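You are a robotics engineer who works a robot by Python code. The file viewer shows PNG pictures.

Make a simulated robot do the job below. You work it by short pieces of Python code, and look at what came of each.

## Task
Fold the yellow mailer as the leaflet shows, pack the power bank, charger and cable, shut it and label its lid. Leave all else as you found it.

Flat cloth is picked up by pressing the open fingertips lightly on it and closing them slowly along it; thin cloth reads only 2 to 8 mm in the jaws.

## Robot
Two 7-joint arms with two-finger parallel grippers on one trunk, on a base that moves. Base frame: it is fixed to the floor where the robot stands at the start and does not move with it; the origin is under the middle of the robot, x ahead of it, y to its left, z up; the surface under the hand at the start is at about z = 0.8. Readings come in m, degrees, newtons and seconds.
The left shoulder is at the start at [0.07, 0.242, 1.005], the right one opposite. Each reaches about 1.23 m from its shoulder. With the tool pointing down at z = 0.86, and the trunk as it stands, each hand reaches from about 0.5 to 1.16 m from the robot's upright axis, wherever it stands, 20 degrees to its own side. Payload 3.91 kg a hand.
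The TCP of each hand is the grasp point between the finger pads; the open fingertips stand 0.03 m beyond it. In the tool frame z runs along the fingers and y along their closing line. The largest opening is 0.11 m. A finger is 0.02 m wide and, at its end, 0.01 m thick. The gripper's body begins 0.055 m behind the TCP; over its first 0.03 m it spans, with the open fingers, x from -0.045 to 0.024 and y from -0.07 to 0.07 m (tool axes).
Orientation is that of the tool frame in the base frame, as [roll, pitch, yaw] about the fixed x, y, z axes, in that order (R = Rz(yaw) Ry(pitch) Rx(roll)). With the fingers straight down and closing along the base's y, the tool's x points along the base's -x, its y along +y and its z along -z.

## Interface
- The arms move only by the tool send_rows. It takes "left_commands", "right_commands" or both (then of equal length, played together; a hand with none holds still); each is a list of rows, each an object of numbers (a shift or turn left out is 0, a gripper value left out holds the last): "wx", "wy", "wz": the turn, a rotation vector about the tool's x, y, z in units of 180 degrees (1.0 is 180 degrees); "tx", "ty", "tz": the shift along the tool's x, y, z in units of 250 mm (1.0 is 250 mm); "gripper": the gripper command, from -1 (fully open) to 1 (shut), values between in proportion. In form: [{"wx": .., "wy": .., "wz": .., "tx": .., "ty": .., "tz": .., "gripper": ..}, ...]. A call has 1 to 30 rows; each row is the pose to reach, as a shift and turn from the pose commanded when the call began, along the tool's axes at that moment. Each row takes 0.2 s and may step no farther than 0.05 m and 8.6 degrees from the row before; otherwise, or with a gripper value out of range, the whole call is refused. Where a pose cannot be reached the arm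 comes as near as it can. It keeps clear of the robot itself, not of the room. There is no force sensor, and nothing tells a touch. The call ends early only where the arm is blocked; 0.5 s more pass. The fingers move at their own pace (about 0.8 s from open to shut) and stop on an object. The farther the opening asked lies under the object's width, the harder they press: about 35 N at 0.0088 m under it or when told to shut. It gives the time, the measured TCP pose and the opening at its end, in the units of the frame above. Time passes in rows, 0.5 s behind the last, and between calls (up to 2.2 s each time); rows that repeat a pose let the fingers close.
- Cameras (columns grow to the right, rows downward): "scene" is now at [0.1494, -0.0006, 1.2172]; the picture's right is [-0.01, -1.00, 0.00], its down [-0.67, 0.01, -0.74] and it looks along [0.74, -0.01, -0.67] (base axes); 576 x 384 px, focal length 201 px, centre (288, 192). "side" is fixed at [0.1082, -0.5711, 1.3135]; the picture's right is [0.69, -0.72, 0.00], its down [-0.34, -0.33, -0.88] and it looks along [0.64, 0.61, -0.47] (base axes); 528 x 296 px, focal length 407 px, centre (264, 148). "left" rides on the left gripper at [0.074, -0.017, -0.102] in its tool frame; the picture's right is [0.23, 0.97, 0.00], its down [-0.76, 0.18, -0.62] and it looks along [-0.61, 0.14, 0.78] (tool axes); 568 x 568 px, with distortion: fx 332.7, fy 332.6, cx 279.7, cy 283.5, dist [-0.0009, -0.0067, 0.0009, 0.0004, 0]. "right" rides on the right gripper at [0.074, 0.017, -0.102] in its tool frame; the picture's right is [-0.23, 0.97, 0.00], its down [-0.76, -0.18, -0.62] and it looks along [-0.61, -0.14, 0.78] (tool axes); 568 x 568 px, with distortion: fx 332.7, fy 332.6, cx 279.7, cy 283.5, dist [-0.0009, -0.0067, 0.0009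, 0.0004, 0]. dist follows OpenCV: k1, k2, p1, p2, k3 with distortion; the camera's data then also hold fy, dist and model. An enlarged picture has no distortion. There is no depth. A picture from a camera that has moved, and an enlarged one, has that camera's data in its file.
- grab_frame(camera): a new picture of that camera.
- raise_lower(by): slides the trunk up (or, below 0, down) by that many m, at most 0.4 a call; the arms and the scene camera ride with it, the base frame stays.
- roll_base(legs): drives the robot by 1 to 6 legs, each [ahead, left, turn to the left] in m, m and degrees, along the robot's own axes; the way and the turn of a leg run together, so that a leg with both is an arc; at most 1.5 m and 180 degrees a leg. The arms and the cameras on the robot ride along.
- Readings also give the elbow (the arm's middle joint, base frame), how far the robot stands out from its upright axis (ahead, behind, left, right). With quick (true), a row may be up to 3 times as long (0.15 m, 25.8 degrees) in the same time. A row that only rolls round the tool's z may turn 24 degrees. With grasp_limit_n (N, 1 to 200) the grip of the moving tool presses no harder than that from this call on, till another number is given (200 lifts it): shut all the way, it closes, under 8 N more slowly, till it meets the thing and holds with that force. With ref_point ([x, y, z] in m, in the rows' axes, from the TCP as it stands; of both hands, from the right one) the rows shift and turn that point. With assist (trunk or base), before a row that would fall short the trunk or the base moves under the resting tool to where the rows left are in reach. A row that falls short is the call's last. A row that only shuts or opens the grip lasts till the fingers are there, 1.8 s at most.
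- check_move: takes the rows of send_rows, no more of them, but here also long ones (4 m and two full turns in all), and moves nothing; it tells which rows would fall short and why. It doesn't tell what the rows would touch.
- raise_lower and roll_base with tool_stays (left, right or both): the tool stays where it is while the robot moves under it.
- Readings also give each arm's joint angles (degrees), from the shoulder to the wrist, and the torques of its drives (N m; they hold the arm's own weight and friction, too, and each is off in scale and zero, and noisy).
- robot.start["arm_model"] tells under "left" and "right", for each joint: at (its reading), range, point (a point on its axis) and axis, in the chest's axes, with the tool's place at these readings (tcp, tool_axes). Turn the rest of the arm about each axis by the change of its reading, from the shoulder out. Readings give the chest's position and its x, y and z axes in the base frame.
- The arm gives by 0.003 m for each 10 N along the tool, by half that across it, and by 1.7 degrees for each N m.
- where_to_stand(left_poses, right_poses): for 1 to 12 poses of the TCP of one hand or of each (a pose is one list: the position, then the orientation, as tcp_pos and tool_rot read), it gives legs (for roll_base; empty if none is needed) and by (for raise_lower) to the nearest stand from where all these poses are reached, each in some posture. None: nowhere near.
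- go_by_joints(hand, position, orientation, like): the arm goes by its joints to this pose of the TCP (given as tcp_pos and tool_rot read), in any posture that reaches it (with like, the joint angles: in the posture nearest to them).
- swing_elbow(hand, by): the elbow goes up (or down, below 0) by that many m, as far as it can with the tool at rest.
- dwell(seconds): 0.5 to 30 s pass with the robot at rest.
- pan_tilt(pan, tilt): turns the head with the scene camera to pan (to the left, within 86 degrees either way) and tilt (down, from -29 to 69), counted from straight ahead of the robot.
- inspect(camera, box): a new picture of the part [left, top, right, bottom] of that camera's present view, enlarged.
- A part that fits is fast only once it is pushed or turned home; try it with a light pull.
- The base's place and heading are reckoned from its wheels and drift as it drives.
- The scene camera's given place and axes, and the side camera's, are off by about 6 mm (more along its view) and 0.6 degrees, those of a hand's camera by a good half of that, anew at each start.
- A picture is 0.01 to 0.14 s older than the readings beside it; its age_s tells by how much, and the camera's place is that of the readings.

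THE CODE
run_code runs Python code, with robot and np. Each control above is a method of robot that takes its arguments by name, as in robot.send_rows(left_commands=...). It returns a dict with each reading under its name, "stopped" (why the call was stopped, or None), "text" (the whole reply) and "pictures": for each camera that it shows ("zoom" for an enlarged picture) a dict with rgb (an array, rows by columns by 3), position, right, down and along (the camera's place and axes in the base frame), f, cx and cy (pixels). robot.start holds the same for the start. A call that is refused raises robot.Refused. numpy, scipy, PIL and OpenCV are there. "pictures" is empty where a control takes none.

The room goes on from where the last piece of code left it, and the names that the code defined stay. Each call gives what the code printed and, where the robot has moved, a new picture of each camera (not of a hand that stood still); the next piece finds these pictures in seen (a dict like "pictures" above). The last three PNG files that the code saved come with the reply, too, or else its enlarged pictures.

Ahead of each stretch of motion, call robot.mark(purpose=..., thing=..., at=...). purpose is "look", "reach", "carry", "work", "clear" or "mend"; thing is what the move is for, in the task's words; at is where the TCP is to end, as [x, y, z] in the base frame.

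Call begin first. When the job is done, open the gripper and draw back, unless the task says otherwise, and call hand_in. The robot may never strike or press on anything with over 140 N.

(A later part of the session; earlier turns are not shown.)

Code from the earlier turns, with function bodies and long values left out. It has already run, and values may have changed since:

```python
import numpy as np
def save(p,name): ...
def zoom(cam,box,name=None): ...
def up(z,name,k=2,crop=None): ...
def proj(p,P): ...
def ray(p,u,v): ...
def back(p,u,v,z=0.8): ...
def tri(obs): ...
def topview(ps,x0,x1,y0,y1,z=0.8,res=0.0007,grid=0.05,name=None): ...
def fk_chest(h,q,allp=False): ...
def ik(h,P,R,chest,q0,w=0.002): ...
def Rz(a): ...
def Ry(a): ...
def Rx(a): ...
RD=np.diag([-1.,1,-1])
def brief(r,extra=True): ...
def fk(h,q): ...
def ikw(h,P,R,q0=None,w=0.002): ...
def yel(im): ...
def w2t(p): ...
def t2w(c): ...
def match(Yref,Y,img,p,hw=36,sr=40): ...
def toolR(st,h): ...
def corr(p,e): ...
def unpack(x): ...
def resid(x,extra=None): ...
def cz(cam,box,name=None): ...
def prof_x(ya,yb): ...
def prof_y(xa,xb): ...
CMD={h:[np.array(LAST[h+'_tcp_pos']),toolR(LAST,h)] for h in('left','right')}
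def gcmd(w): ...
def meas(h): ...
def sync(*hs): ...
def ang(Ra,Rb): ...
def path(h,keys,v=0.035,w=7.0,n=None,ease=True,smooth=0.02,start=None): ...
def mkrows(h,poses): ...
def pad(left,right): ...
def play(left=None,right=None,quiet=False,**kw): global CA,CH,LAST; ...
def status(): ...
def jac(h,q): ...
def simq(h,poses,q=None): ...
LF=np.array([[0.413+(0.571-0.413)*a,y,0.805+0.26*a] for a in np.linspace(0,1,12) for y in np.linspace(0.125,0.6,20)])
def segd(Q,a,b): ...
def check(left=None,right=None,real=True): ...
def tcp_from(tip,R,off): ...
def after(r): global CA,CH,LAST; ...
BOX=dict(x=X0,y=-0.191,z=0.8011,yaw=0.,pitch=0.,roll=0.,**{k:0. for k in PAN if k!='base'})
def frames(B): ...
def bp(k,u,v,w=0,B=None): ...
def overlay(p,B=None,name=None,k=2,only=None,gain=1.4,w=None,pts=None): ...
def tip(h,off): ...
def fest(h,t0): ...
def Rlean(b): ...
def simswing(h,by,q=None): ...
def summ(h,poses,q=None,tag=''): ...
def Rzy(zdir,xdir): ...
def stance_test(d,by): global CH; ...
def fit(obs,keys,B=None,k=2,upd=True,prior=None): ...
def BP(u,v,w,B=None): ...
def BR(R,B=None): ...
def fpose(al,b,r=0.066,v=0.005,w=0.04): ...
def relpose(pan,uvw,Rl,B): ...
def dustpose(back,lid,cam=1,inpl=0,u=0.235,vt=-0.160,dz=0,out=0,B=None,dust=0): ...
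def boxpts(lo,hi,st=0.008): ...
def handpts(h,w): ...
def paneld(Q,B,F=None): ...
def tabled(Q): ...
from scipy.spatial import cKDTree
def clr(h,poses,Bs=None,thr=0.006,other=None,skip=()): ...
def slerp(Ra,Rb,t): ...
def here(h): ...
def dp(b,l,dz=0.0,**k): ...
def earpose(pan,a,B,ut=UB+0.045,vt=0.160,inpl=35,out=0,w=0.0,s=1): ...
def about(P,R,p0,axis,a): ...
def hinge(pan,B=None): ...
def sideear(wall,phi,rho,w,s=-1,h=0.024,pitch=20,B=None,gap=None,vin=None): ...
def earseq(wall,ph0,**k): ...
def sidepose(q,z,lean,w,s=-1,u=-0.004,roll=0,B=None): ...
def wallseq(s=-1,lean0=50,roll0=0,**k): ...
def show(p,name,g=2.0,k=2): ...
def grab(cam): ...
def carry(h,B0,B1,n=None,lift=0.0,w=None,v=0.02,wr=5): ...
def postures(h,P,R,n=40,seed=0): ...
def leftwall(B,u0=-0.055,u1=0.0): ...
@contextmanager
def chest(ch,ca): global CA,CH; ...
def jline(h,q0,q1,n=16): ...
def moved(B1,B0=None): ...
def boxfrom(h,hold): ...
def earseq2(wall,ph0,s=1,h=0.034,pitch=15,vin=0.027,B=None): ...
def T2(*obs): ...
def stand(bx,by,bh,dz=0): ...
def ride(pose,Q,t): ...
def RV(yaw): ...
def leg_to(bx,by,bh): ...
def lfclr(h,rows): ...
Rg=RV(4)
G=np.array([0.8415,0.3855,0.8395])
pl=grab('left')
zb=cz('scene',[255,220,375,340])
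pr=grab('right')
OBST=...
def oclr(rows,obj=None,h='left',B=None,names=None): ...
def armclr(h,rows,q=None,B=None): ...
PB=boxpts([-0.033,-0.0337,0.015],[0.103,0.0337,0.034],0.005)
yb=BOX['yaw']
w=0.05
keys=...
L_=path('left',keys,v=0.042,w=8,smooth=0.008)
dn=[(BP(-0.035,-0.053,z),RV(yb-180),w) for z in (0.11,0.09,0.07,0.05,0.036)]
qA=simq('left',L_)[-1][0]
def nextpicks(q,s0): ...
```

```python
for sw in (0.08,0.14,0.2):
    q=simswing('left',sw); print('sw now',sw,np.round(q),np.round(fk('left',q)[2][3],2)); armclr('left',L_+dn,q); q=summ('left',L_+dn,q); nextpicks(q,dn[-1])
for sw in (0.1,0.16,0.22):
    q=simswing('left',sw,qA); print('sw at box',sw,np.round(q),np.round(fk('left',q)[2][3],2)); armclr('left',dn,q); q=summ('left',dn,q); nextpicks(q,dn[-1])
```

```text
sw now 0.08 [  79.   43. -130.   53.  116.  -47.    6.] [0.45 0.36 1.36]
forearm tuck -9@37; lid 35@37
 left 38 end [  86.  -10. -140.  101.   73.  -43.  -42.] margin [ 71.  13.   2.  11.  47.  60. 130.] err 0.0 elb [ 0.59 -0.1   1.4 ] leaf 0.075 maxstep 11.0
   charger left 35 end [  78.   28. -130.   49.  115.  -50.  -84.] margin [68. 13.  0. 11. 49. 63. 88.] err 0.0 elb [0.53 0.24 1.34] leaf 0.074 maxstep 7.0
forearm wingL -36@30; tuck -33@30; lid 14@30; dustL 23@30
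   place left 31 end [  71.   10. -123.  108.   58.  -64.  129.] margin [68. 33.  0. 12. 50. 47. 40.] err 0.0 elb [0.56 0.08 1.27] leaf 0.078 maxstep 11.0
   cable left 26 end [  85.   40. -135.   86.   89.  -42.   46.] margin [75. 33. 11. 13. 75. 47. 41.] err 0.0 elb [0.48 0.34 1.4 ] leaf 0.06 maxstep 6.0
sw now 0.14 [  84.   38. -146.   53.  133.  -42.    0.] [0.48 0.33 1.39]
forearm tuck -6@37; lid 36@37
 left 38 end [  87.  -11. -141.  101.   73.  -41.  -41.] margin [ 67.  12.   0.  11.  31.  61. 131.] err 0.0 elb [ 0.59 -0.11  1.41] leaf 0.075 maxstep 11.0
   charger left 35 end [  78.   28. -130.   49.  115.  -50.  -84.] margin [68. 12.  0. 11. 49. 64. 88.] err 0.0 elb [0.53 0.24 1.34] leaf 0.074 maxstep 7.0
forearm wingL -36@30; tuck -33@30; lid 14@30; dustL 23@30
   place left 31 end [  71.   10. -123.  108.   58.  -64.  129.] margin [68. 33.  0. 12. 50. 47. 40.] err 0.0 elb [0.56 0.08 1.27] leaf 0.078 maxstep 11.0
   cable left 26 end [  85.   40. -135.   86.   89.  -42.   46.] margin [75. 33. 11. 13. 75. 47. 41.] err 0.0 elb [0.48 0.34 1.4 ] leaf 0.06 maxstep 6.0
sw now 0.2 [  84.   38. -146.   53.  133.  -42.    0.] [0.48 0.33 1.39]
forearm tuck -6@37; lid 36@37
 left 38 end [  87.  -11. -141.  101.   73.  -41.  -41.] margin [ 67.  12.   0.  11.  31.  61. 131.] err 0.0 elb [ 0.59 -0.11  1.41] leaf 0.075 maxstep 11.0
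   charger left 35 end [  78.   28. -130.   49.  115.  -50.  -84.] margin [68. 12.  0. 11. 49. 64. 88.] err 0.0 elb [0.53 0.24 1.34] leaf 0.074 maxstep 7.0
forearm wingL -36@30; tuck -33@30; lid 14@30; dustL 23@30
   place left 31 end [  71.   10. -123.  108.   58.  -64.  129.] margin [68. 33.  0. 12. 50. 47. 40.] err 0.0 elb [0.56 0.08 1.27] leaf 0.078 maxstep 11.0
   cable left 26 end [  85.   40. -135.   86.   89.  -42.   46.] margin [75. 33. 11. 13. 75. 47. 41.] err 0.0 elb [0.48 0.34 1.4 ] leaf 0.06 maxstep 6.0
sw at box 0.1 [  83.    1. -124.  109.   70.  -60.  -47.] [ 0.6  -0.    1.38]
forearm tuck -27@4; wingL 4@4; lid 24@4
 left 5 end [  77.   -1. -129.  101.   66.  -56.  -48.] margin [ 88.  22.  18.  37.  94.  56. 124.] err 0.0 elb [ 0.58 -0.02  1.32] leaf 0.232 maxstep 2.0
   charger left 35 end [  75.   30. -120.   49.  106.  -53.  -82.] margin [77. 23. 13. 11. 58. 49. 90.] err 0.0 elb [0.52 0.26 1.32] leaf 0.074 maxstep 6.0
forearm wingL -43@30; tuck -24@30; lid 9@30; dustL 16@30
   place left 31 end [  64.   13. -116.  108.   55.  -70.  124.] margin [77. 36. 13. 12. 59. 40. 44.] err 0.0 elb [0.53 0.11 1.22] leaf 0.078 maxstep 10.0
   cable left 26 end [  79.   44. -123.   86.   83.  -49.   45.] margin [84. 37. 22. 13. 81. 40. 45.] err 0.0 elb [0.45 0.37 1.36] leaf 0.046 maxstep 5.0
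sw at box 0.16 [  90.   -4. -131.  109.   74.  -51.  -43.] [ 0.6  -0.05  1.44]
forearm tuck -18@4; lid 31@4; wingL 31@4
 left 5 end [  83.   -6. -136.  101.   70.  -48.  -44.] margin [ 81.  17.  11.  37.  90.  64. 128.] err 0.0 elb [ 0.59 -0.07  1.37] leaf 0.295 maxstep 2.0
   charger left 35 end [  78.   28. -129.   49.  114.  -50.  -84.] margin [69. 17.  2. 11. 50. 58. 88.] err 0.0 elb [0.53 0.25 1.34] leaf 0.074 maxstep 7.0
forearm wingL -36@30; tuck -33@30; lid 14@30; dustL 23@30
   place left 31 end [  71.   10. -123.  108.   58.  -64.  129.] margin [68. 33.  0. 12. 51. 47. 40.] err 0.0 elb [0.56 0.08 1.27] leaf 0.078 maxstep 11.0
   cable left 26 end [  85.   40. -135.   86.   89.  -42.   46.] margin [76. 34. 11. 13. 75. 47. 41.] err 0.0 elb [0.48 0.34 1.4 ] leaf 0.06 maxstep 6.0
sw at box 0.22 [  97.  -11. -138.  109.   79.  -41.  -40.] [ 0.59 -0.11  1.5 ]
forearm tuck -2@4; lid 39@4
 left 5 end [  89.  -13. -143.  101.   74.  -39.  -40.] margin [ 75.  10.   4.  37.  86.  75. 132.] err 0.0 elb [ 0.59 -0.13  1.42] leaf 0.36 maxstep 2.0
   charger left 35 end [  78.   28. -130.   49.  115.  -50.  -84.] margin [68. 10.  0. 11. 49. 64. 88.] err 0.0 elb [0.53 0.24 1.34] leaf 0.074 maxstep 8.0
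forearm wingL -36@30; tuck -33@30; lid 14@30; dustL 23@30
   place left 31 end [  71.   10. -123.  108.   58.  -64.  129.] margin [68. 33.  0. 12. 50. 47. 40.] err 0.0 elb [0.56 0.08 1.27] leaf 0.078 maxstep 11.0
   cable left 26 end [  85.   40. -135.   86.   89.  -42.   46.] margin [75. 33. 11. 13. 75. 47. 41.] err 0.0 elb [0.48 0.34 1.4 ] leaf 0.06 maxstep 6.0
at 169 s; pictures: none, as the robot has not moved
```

```python
def packsim(B,q=None,sw=0):
    yb=B['yaw']; w=0.05; bp_=lambda *a:BP(*a,B)
    keys=[(G+[0.001,0.004,0.012],Rg,w,0.012),(G+[0.002,0.022,0.040],Rg,w,0.022),(G+[0,0.020,0.105],RV(0),w),(np.array([0.80,0.20,0.965]),RV(-25),w),(np.array([0.66,0.0,0.965]),RV(-60),w),(np.array([0.46,-0.03,0.96]),RV(-100),w),(bp_(-0.075,0.12,0.145),RV(-135),w),(bp_(-0.055,0.02,0.138),RV(yb-170),w),(bp_(-0.038,-0.052,0.128),RV(yb-180),w)]
    L_=path('left',keys,v=0.042,w=8,smooth=0.008); dn=[(bp_(-0.035,-0.053,z),RV(yb-180),w) for z in (0.11,0.09,0.07,0.05,0.036)]
    armclr('left',L_+dn,q,B); q=summ('left',L_+dn,q,'  bank'); oclr(L_,PB,B=B)
    ch=[(bp_(-0.045,-0.053,0.13),RV(yb-175),0.06),(bp_(-0.075,0.12,0.145),RV(-135),0.06),(np.array([0.46,-0.03,0.96]),RV(-110),0.06),(np.array([0.72,0.0,0.96]),RV(-98),0.06),(np.array([0.918,0.18,0.93]),RV(-98),0.06),(np.array([0.918,0.18,0.84]),RV(-98),0.06)]
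    r1=path('left',ch,start=dn[-1]); q=summ('left',r1,q,'   charger')
    r2=path('left',[(np.array([0.90,0.15,0.93]),RV(-90),0.03),(np.array([0.66,-0.01,0.95]),RV(-50),0.03),(np.array([0.45,-0.05,0.95]),RV(-20),0.03),(bp_(-0.04,0.03,0.135),RV(yb),0.03),(bp_(-0.03,0.012,0.04),RV(yb),0.03)],start=r1[-1]); armclr('left',r2,q,B); q=summ('left',r2,q,'   place')
    r3=path('left',[(bp_(-0.04,0.03,0.135),RV(yb),0.03),(np.array([0.45,-0.05,0.95]),RV(0),0.03),(np.array([0.68,0.0,0.95]),RV(0),0.03),(np.array([0.735,0.13,0.90]),RV(0),0.03),(np.array([0.735,0.13,0.84]),RV(0),0.03)],start=r2[-1]); q=summ('left',r3,q,'   cable')
    r4=path('left',[(np.array([0.73,0.10,0.92]),RV(0),0.03),(np.array([0.66,-0.01,0.95]),RV(0),0.03),(np.array([0.45,-0.05,0.95]),RV(0),0.03),(bp_(-0.01,0.035,0.135),RV(yb),0.03),(bp_(0.01,0.035,0.035),RV(yb),0.03)],start=r3[-1]); armclr('left',r4,q,B); q=summ('left',r4,q,'   place')
    return L_,dn
for yaw,x,y in ((0,0.48,-0.335),(-8,0.48,-0.335),(0,0.51,-0.335),(-10,0.50,-0.33)):
    print(yaw,x,y); packsim(dict(BOX,yaw=yaw,x=x,y=y))
```

```text
0 0.48 -0.335
forearm wingL 3@37; tuck 6@36; lid 39@37
  bank left 38 end [  68.    7. -120.  104.   58.  -66.  -72.] margin [ 96.  30.  27.  14.  74.  39. 100.] err 0.0 elb [0.56 0.05 1.25] leaf 0.052 maxstep 7.0
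hand:tuck 4@32; hand:lid 5@32; obj:label 9@3; hand:label 11@0; obj:lid 14@32; hand:block 17@0; obj:front 18@32; obj:block 20@0; obj:back 23@32; obj:brgL 27@28; obj:innL 27@28; obj:outL 27@28; obj:dustR 27@32; obj:bearL 30@28; hand:front 31@29; obj:brgR 31@32; obj:innR 31@32; obj:fearL 32@27; hand:brgR 32@32; hand:innR 32@32; hand:leaflet 32@14; hand:brgL 33@27; hand:innL 33@27; hand:outL 34@26
   charger left 34 end [  68.   32. -102.   49.   91.  -60.  -81.] margin [93. 30. 27. 14. 73. 40. 91.] err 0.0 elb [0.49 0.27 1.28] leaf 0.071 maxstep 7.0
forearm wingL 40@27; tuck 43@27; lid 47@28
   place left 29 end [  54.   20. -104.  109.   48.  -79.   96.] margin [94. 43. 40. 15. 74. 31. 74.] err 0.0 elb [0.47 0.16 1.15] leaf 0.069 maxstep 9.0
   cable left 25 end [ 63.  48. -99.  86.  72. -61.  42.] margin [102.  43.  44.  15.  91.  31.  74.] err 0.0 elb [0.39 0.39 1.29] leaf 0.015 maxstep 4.0
forearm lid 10@23; tuck 10@23; wingL 11@23; dustL 16@23
   place left 24 end [  55.   22. -103.  107.   51.  -77.   92.] margin [102.  45.  44.  16.  92.  32.  77.] err 0.0 elb [0.48 0.18 1.16] leaf 0.024 maxstep 4.0
-8 0.48 -0.335
forearm tuck 26@36; wingL 27@37
  bank left 38 end [  69.    7. -122.  105.   58.  -65.  -78.] margin [95. 30. 25. 14. 74. 40. 94.] err 0.0 elb [0.56 0.05 1.25] leaf 0.052 maxstep 7.0
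hand:tuck 4@32; hand:lid 5@32; obj:label 7@3; hand:label 11@0; obj:lid 14@32; hand:block 17@0; obj:front 18@32; obj:block 20@0; obj:back 23@32; obj:brgL 26@28; obj:innL 26@28; obj:dustR 27@32; obj:outL 28@28; obj:bearL 30@28; hand:front 31@29; obj:brgR 31@32; obj:innR 31@32; obj:fearL 32@26; hand:leaflet 32@14; hand:brgR 32@32; hand:innR 32@32; hand:brgL 33@26; hand:innL 33@26; hand:outL 34@26
   charger left 34 end [  68.   32. -101.   49.   91.  -60.  -81.] margin [94. 30. 26. 14. 73. 40. 91.] err 0.0 elb [0.49 0.27 1.28] leaf 0.071 maxstep 6.0
forearm 
   place left 29 end [  55.   20. -105.  109.   49.  -79.   88.] margin [94. 43. 40. 15. 74. 32. 82.] err 0.0 elb [0.48 0.17 1.15] leaf 0.069 maxstep 9.0
   cable left 25 end [ 63.  48. -99.  86.  72. -61.  42.] margin [102.  44.  43.  15.  91.  32.  82.] err 0.0 elb [0.39 0.39 1.28] leaf 0.015 maxstep 4.0
forearm lid 10@23; tuck 10@23; wingL 22@23; dustL 26@23
   place left 24 end [  56.   21. -104.  106.   51.  -76.   84.] margin [102.  44.  43.  16.  92.  33.  84.] err 0.0 elb [0.48 0.18 1.17] leaf 0.024 maxstep 4.0
0 0.51 -0.335
forearm wingL 16@37; tuck 17@36; lid 45@37
  bank left 38 end [  69.    7. -119.  102.   60.  -65.  -75.] margin [95. 30. 28. 15. 74. 41. 97.] err 0.0 elb [0.56 0.05 1.25] leaf 0.052 maxstep 7.0
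hand:tuck 4@32; hand:lid 5@32; obj:label 9@3; hand:label 11@0; obj:lid 14@32; hand:block 16@0; obj:front 18@32; obj:block 20@0; obj:back 23@32; obj:brgL 27@28; obj:innL 27@28; obj:outL 27@28; obj:dustR 27@32; obj:bearL 30@28; hand:front 31@29; obj:brgR 31@32; obj:innR 31@32; obj:fearL 32@27; hand:leaflet 32@14; hand:brgR 32@32; hand:innR 32@32; hand:brgL 33@27; hand:innL 33@27; hand:outL 34@26
   charger left 34 end [  68.   32. -102.   49.   91.  -60.  -81.] margin [94. 30. 28. 15. 73. 41. 91.] err 0.0 elb [0.49 0.27 1.28] leaf 0.072 maxstep 7.0
forearm wingL 47@27
   place left 29 end [  55.   20. -103.  106.   50.  -78.   93.] margin [94. 43. 40. 15. 74. 32. 77.] err 0.0 elb [0.48 0.16 1.16] leaf 0.067 maxstep 9.0
   cable left 25 end [ 63.  48. -99.  86.  72. -61.  42.] margin [102.  43.  44.  16.  91.  32.  77.] err 0.0 elb [0.39 0.39 1.29] leaf 0.015 maxstep 4.0
forearm lid 10@24; tuck 10@24; wingL 15@24; dustL 19@24
   place left 25 end [  56.   21. -103.  104.   53.  -76.   89.] margin [102.  44.  44.  16.  92.  33.  79.] err 0.0 elb [0.48 0.18 1.17] leaf 0.024 maxstep 4.0
-10 0.5 -0.33
forearm tuck 39@38; wingL 39@38
  bank left 39 end [  70.    7. -122.  104.   59.  -64.  -82.] margin [94. 30. 25. 15. 74. 42. 90.] err 0.0 elb [0.56 0.05 1.26] leaf 0.052 maxstep 6.0
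hand:tuck 4@33; hand:lid 5@33; obj:label 9@3; hand:label 11@0; obj:lid 14@33; hand:block 17@0; obj:front 18@33; obj:block 20@0; obj:back 23@33; obj:brgL 26@29; obj:innL 26@29; obj:dustR 27@33; obj:outL 28@28; obj:bearL 30@29; hand:front 31@30; obj:brgR 31@33; obj:innR 31@33; obj:fearL 31@27; hand:brgR 32@33; hand:innR 32@33; hand:leaflet 33@14; hand:brgL 33@27; hand:innL 33@27; hand:outL 34@26
   charger left 34 end [  68.   32. -101.   49.   90.  -60.  -81.] margin [94. 31. 26. 15. 74. 42. 91.] err 0.0 elb [0.49 0.27 1.28] leaf 0.071 maxstep 6.0
forearm 
   place left 29 end [  56.   21. -104.  108.   50.  -77.   84.] margin [95. 44. 40. 16. 74. 33. 86.] err 0.0 elb [0.48 0.17 1.16] leaf 0.069 maxstep 9.0
   cable left 24 end [ 63.  48. -99.  86.  72. -61.  42.] margin [102.  44.  43.  16.  92.  33.  85.] err 0.0 elb [0.39 0.39 1.28] leaf 0.015 maxstep 4.0
forearm lid 10@23; tuck 10@23; wingL 27@23; dustL 30@23
   place left 24 end [  57.   22. -104.  104.   53.  -75.   80.] margin [102.  45.  43.  16.  92.  34.  87.] err 0.0 elb [0.49 0.18 1.18] leaf 0.024 maxstep 4.0
at 169 s; pictures: none, as the robot has not moved
```

```python
B1=dict(BOX,yaw=-6,x=0.49,y=-0.325)
Rw=BR(RD); gp=BP(-0.006,-0.1192,0.052)
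R_=path('right',[(BP(-0.008,-0.125,0.135),Rw,0.04),(BP(-0.006,-0.1195,0.115),Rw,0.04,0.02),(gp,Rw,0.036,0.025)],smooth=0.004)
R_+=[(gp,Rw,0.016),(gp,Rw,0.010),(gp,Rw,0.010)]
old=CMD['right']; CMD['right']=[gp,Rw]; rr,Bs=carry('right',BOX,B1,w=0.010,lift=0.001); CMD['right']=old
clr('right',R_[:-3],thr=0.007); R_+=rr; summ('right',R_)
w=0.05
keys=[(G+[0.001,0.005,0.012],Rg,w,0.010),(G+[0.002,0.024,0.038],Rg,w,0.018),(G+[0,0.022,0.105],RV(0),w),(np.array([0.81,0.20,0.965]),RV(-25),w),(np.array([0.68,0.0,0.965]),RV(-62),w),(np.array([0.58,-0.02,0.963]),RV(-82),w)]
L_=path('left',keys,v=0.042,w=8,smooth=0.006,n=len(R_)); summ('left',L_); oclr(L_,PB); oclr(L_[-4:],PB,B=B1); print(len(R_))
```

```text
right 21 end [  10.   46.  -49.  121. -144.   90. -117.] margin [75. 69. 93. 13. 20. 23. 29.] err 0.0 elb [ 0.18 -0.85  1.08] leaf 0.498 maxstep 5.0
 left 21 end [  72.   51. -105.  117.   65.  -70.  -11.] margin [ 98.  69.  42.  27.  74.  45. 161.] err 0.0 elb [0.4  0.41 1.34] leaf 0.051 maxstep 5.0
hand:label 11@0; obj:label 12@4; hand:block 15@0; obj:block 20@0

21
at 169 s; pictures: none, as the robot has not moved
```

```python
robot.mark(purpose='carry',thing='power bank',at=[float(x) for x in L_[-1][0]])
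play(L_,R_)
BOX.update(x=B1['x'],y=B1['y'],yaw=B1['yaw'])
zb=cz('scene',[255,220,375,340]); overlay(zb,name='a.png',gain=1.8); pl=grab('left'); show(pl,'b.png',2.0,2); z=cz('side',[130,20,290,170],'c.png')
```

```text
left P [ 0.5807 -0.0194  0.9637] err mm [0.7 0.6 0.7] rot err [0.1 0.  0.3] w 0.0673 q [72.4, 50.9, -106.2, 118.3, 64.4, -70.0, -9.8] elb [0.3951, 0.4094, 1.3442]
right P [ 0.4715 -0.4427  0.8539] err mm [-0.1  0.2  0.8] rot err [ 0.3 -0.  -0. ] w 0.0127 q [9.9, 46.5, -49.6, 121.7, -143.7, 88.8, -116.7] elb [0.1755, -0.8539, 1.0836]
t 173.6 chest [0.0073, -0.2411, 1.4643]
at 174 s; pictures: scene, right, left, side, a.png, b.png, c.png
```

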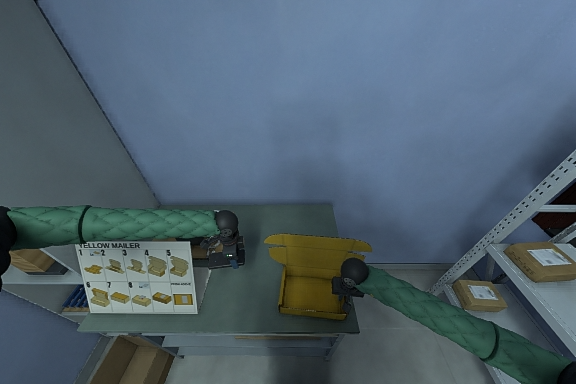

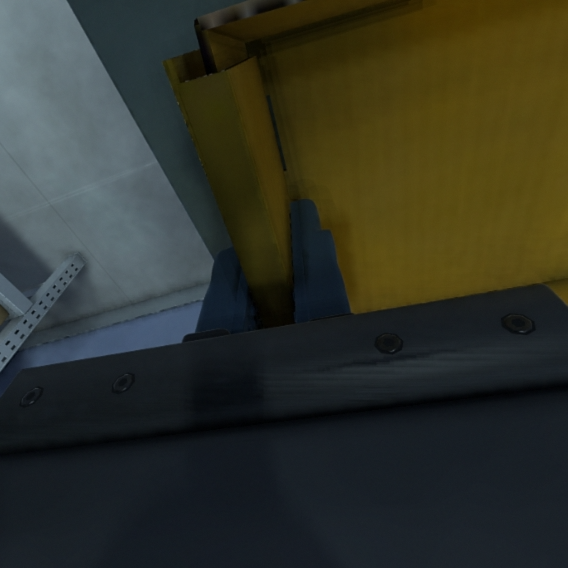

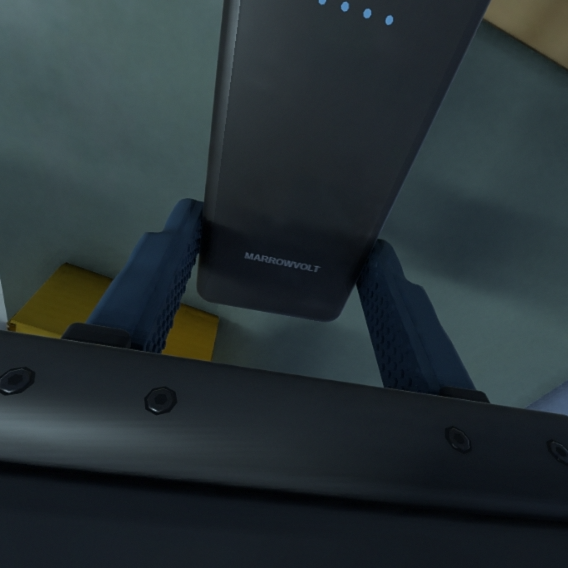

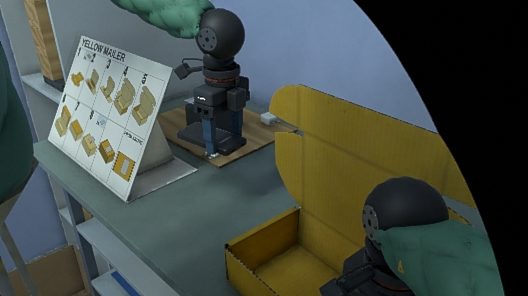

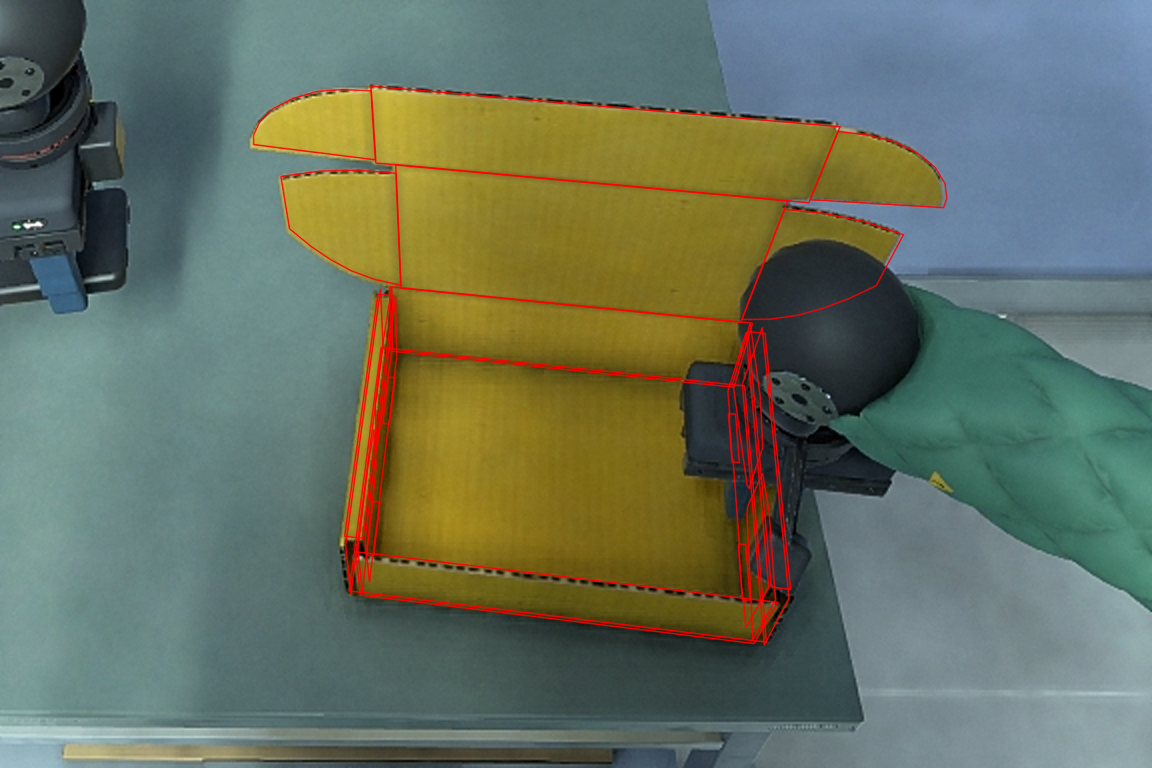

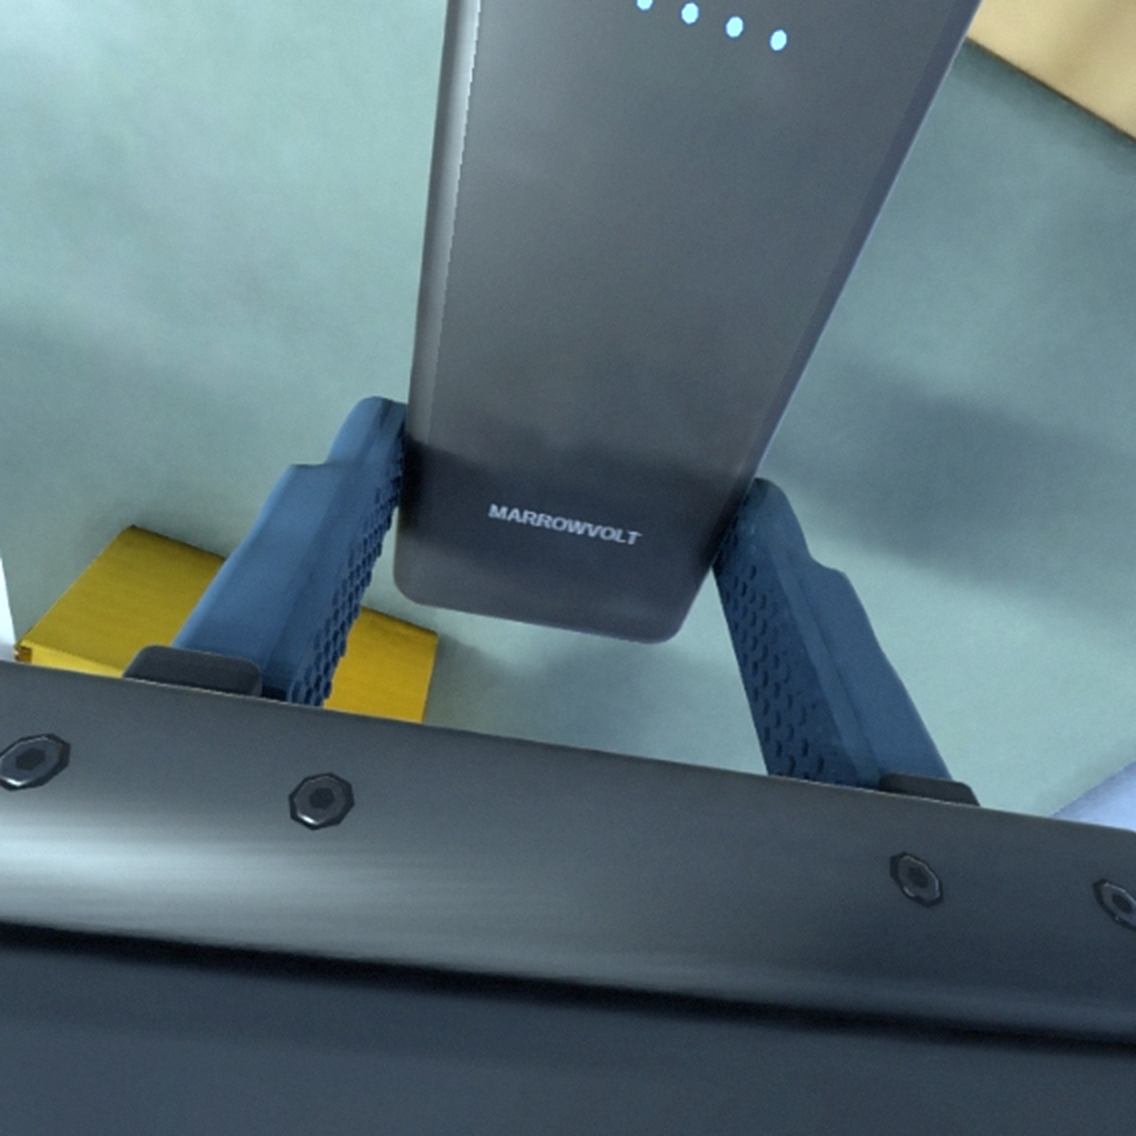

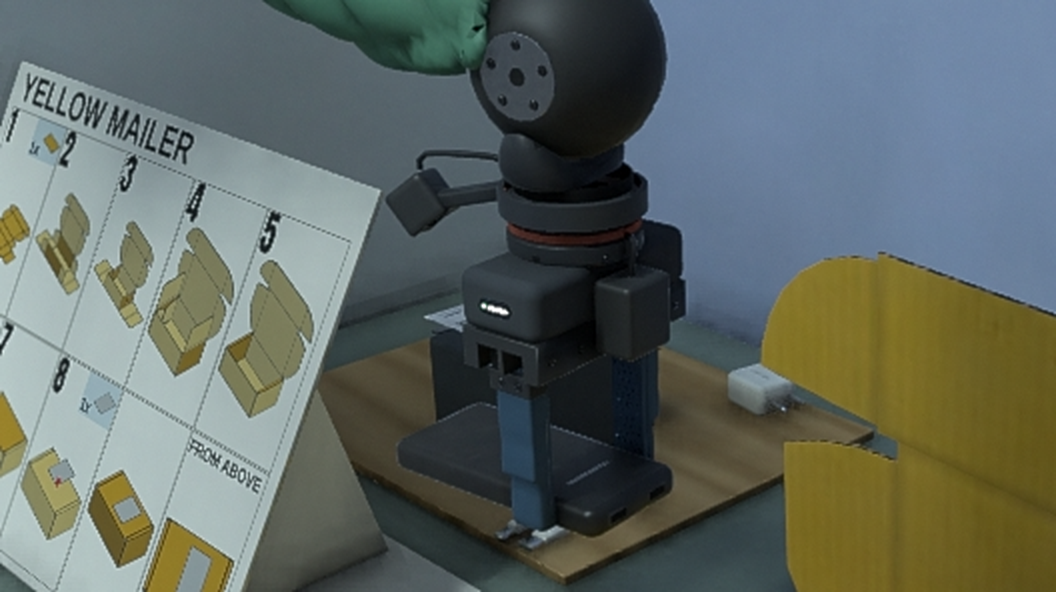

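```python
yb=BOX['yaw']; w=0.05; Pr,Rr=CMD['right']
R_=[(Pr-[0,0,0.001],Rr,0.024),(Pr+[0,0,0.006],Rr,0.034)]
R_+=path('right',[(Pr+[0,0,0.078],Rr,0.036),(np.array([0.44,-0.60,0.97]),Rr,0.04)],start=R_[-1],smooth=0.006)
keys=[(np.array([0.47,-0.04,0.958]),RV(-110),w),(BP(-0.072,0.12,0.145),RV(-140),w),(BP(-0.055,0.02,0.138),RV(yb-170),w),(BP(-0.040,-0.052,0.128),RV(yb-180),w)]
L_=path('left',keys,v=0.038,w=8,smooth=0.008); summ('left',L_); oclr(L_,PB); armclr('left',L_); l,r_=pad(L_,R_); clr('left',l,other=r_,thr=0); summ('right',R_)
robot.mark(purpose='carry',thing='power bank',at=[float(x) for x in BP(-0.035,-0.053,0.036)])
play(L_,R_)
P,R=meas('left'); cs=[P+R@np.array(c) for c in ((-.033,-.0337,.016),(-.033,.0337,.016),(.103,-.0337,.016),(.103,.0337,.016))]
zb=cz('scene',[255,220,375,340]); overlay(zb,name='a.png',gain=1.8,pts=cs); pl=grab('left'); overlay(pl,name='b.png',gain=2.0,pts=cs); z=cz('side',[220,130,460,296]); overlay(z,name='c.png',pts=cs)
```

```text
left 16 end [  75.    9. -118.  113.   63.  -70.  -75.] margin [ 95.  32.  29.  16. 100.  42.  97.] err 0.0 elb [0.58 0.07 1.31] leaf 0.078 maxstep 6.0
hand:tuck 6@15; hand:lid 7@15; obj:lid 16@15; obj:front 18@15; obj:back 24@15; obj:brgL 26@11; obj:innL 26@11; obj:outL 28@10; obj:dustR 29@15; obj:bearL 30@11; hand:front 31@12; obj:brgR 31@15; obj:innR 31@15; obj:fearL 32@10; hand:brgR 32@15; hand:innR 32@15; hand:brgL 33@10; hand:innL 33@10; hand:outL 34@9
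forearm tuck 48@15
 right 11 end [   3.   70.  -37.  132. -128.   81. -120.] margin [69. 69. 97. 12. 21. 20. 52.] err 0.0 elb [ 0.13 -0.98  1.26] leaf 0.498 maxstep 4.0
left P [ 0.4444 -0.3731  0.9276] err mm [-0.4 -0.6 -1.5] rot err [ 0.2 -0.1  0.3] w 0.0673 q [75.4, 9.4, -117.8, 114.0, 62.5, -70.0, -74.1] elb [0.5765, 0.0723, 1.3122]
right P [ 0.4396 -0.6011  0.9698] err mm [-0.4 -1.1 -0.2] rot err [ 0.1 -0.   0.3] w 0.0394 q [2.7, 70.4, -37.0, 133.7, -128.5, 81.3, -118.7] elb [0.1287, -0.9834, 1.2621]
t 177.7 chest [0.0077, -0.2481, 1.4625]
at 178 s; pictures: scene, right, left, side, a.png, b.png, c.png
```

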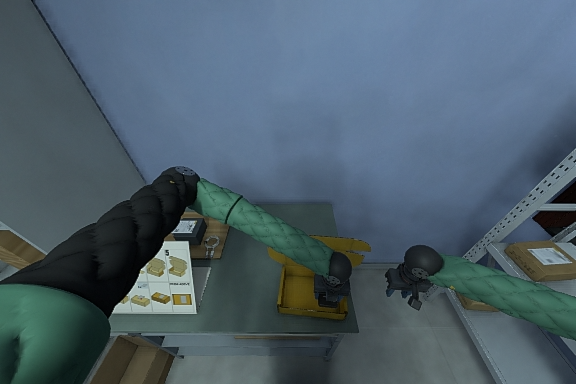

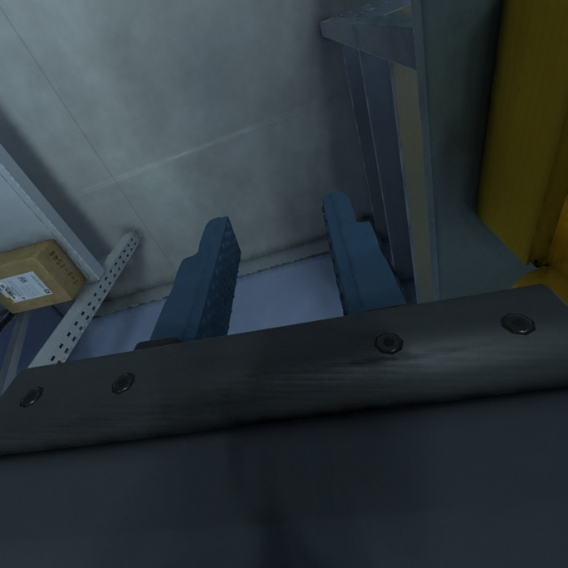

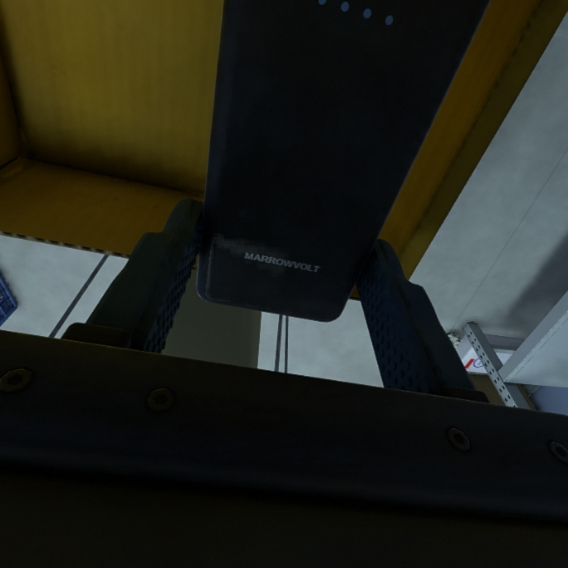

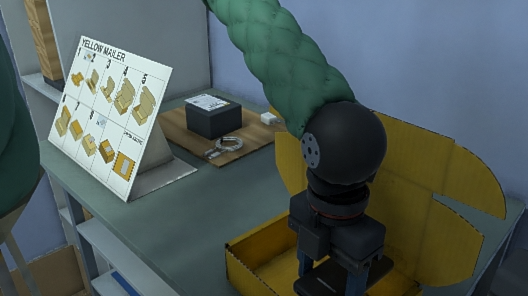

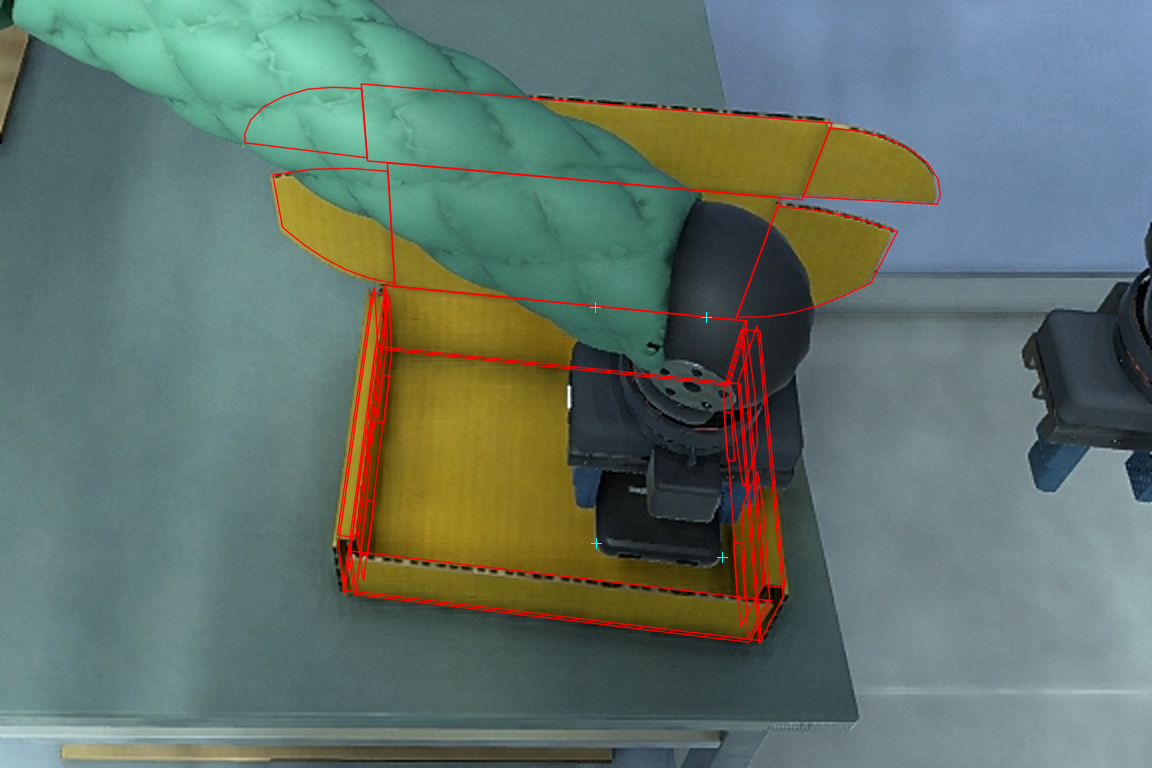

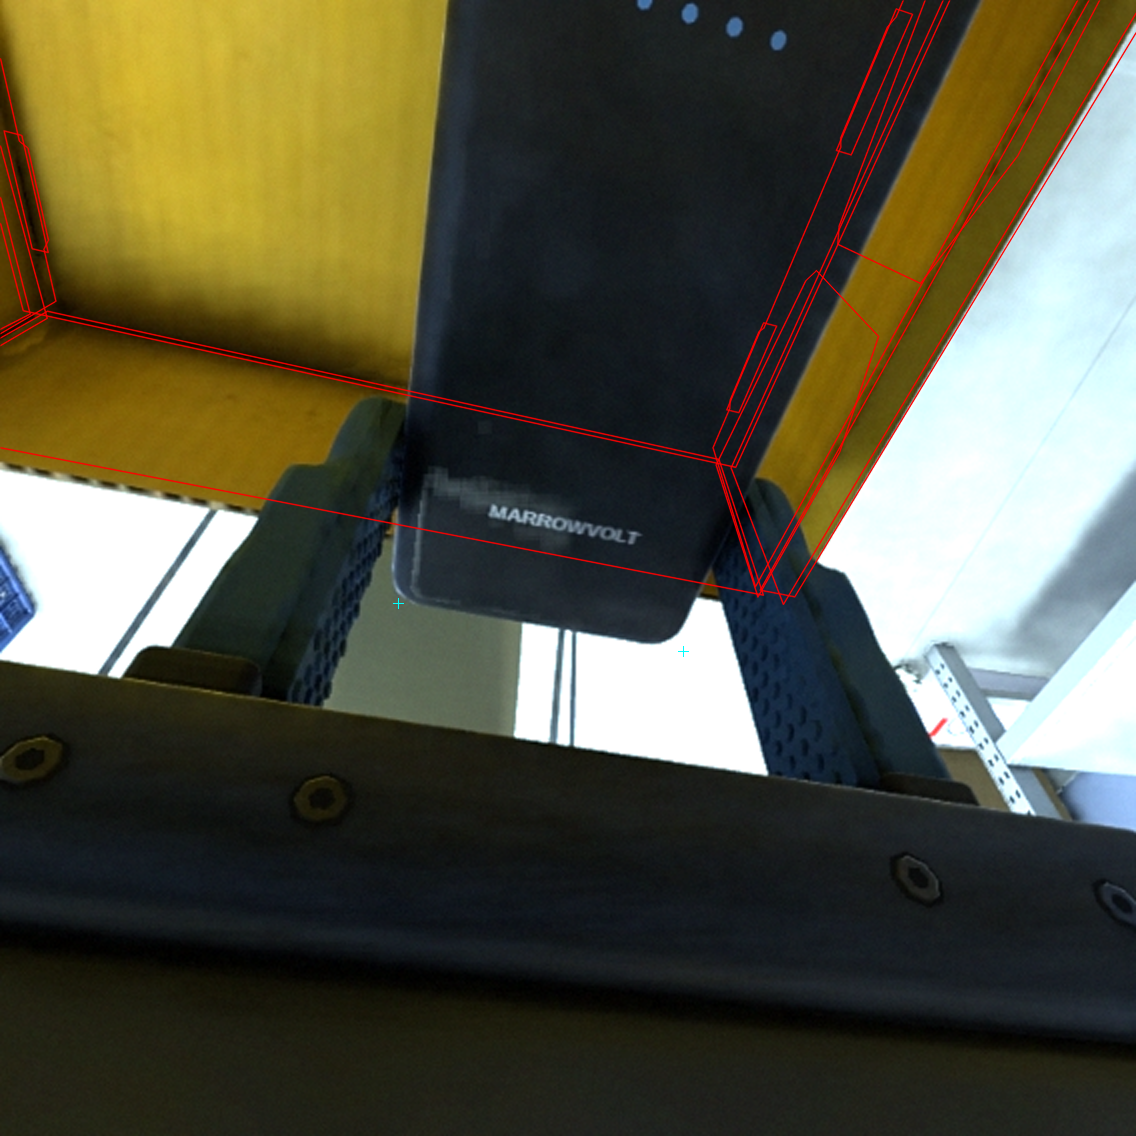

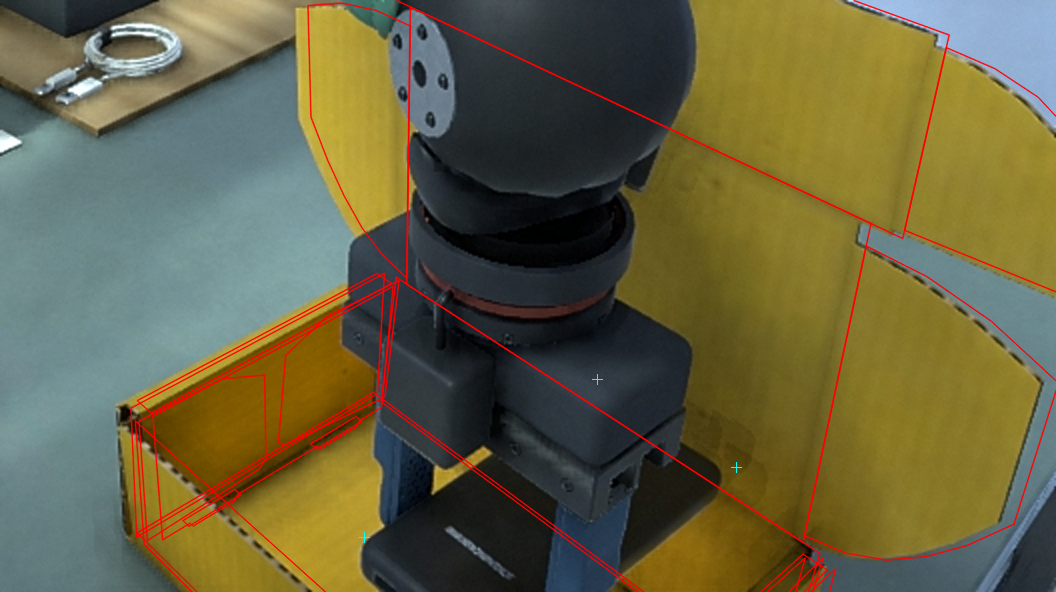

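```python
BOX['front']=86.5; t_=BP(-0.001,0.001,0); BOX['x'],BOX['y']=t_[:2]
Rq=RV(yb-180); w=0.05
dn=[(BP(u,-0.053,z),Rq,w) for u,z in ((-0.037,0.118),(-0.0355,0.10),(-0.035,0.078),(-0.035,0.057),(-0.035,0.043),(-0.035,0.0368),(-0.035,0.0355))]
dn+=[(dn[-1][0],Rq,0.074),(dn[-1][0],Rq,0.074),(dn[-1][0]+[0,0,0.006],Rq,0.074)]
armclr('left',dn)
robot.mark(purpose='carry',thing='power bank',at=[float(x) for x in dn[-2][0]])
play(dn[:-1],quiet=True); pl=grab('left'); overlay(pl,name='a.png',gain=2.5); status()
CH_A=(np.array([0.921,0.183,0.915]),RV(-96),0.056)
keys=[(BP(-0.042,-0.05,0.122),Rq,0.07),(BP(-0.068,0.12,0.140),RV(-140),0.06),(np.array([0.48,-0.035,0.95]),RV(-115),0.056),(np.array([0.72,0.0,0.95]),RV(-98),0.056),CH_A]
L_=[dn[-1]]+path('left',keys,v=0.044,w=8,smooth=0.012,start=dn[-1]); summ('left',L_); oclr(L_); armclr('left',L_)
```

```text
forearm tuck 24@4; wingL 25@6
left P [ 0.4487 -0.3726  0.8327] err mm [-0.1  0.4 -3.9] rot err [ 0.1 -0.   0.2] w 0.0748 q [69.3, 8.2, -121.4, 105.8, 57.6, -65.6, -76.7] elb [0.5568, 0.0628, 1.2523]
right P [ 0.4396 -0.6008  0.9698] err mm [-0.4 -0.8 -0.2] rot err [ 0.1 -0.   0.3] w 0.0394 q [2.8, 70.3, -37.0, 133.6, -128.5, 81.3, -118.7] elb [0.131, -0.9819, 1.2619]
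t 179.8 chest [0.0074, -0.248, 1.4625]
 left 26 end [  73.   36. -102.   57.   91.  -64.  -76.] margin [94. 31. 26. 17. 73. 43. 94.] err 0.0 elb [0.49 0.3  1.32] leaf 0.075 maxstep 7.0
hand:lid 6@0; hand:innR 7@0; hand:brgR 7@0; hand:base 10@0; hand:tuck 11@3; hand:fearR 11@0; hand:outR 17@0; hand:front 22@4; hand:brgL 26@7; hand:innL 26@7; hand:outL 27@7; hand:fearL 29@7; hand:bearR 34@0
forearm tuck 25@0; wingL 26@0
at 180 s; pictures: scene, left, side, a.png
```

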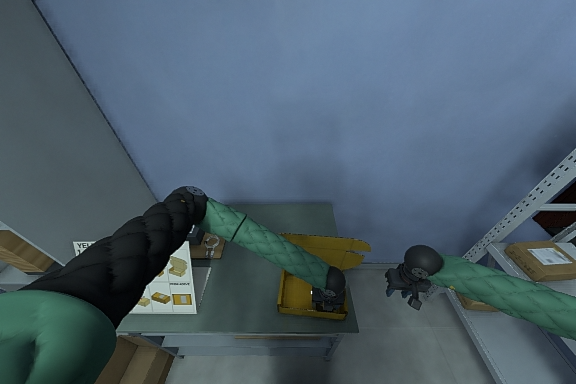

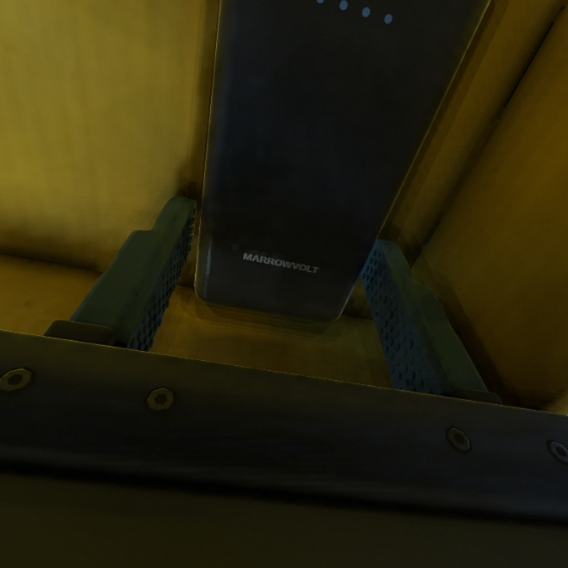

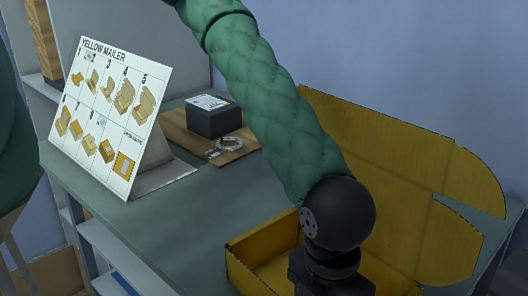

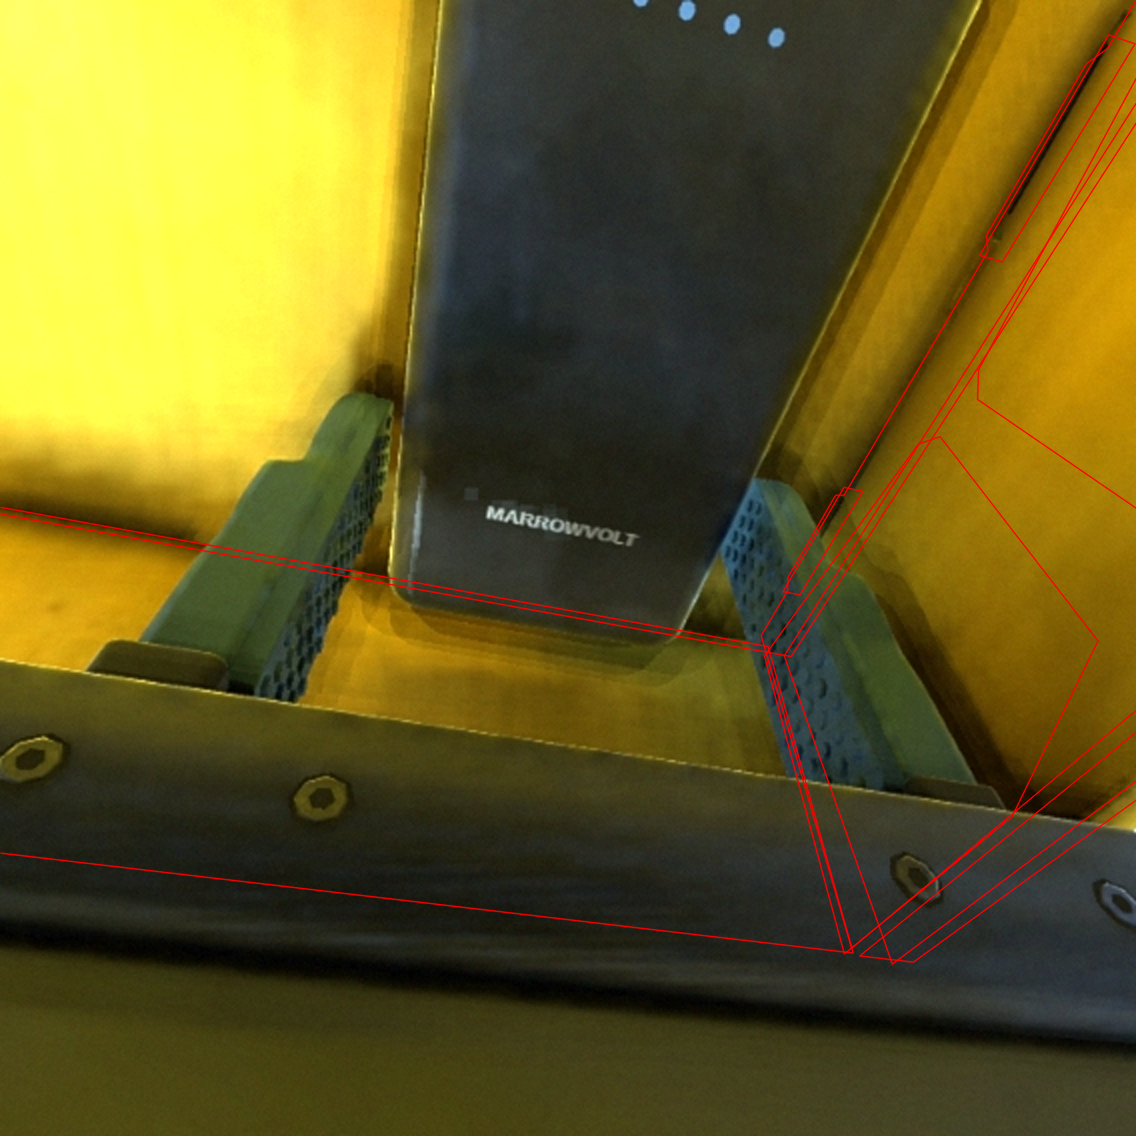

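```python
keys=[(BP(-0.036,-0.052,0.07),Rq,0.074,0.025),(BP(-0.042,-0.05,0.122),Rq,0.07),(BP(-0.068,0.12,0.140),RV(-140),0.06),(np.array([0.48,-0.035,0.95]),RV(-115),0.056),(np.array([0.72,0.0,0.95]),RV(-98),0.056),CH_A]
L_=path('left',keys,v=0.044,w=8,smooth=0.008); summ('left',L_); oclr(L_)
robot.mark(purpose='reach',thing='charger',at=[0.921,0.183,0.842])
play(L_)
pl=grab('left'); show(pl,'a.png',1.8,2); zc=cz('side',[245,95,305,140],'b.png')
```

```text
left 26 end [  73.   36. -102.   57.   91.  -64.  -76.] margin [94. 32. 26. 17. 73. 43. 95.] err 0.0 elb [0.49 0.3  1.32] leaf 0.075 maxstep 7.0
hand:lid 6@0; hand:innR 7@0; hand:brgR 7@0; hand:tuck 8@2; hand:fearR 12@0; hand:base 16@0; hand:outR 18@0; hand:front 22@4; hand:brgL 27@7; hand:outL 27@7; hand:innL 27@7; hand:fearL 29@7; hand:bearR 35@0
left P [0.9187 0.1868 0.9156] err mm [-2.3  3.8  0.6] rot err [ 0.1 -0.   0.3] w 0.0566 q [73.1, 38.0, -101.4, 60.0, 88.7, -64.2, -73.8] elb [0.4772, 0.3202, 1.3292]
right P [ 0.4391 -0.6007  0.9699] err mm [-0.9 -0.7 -0.1] rot err [ 0.1 -0.   0.3] w 0.0394 q [2.2, 70.8, -36.9, 133.5, -128.5, 80.4, -118.9] elb [0.1282, -0.9836, 1.2667]
t 185.5 chest [0.0089, -0.2431, 1.4649]
at 186 s; pictures: scene, left, side, a.png, b.png
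```

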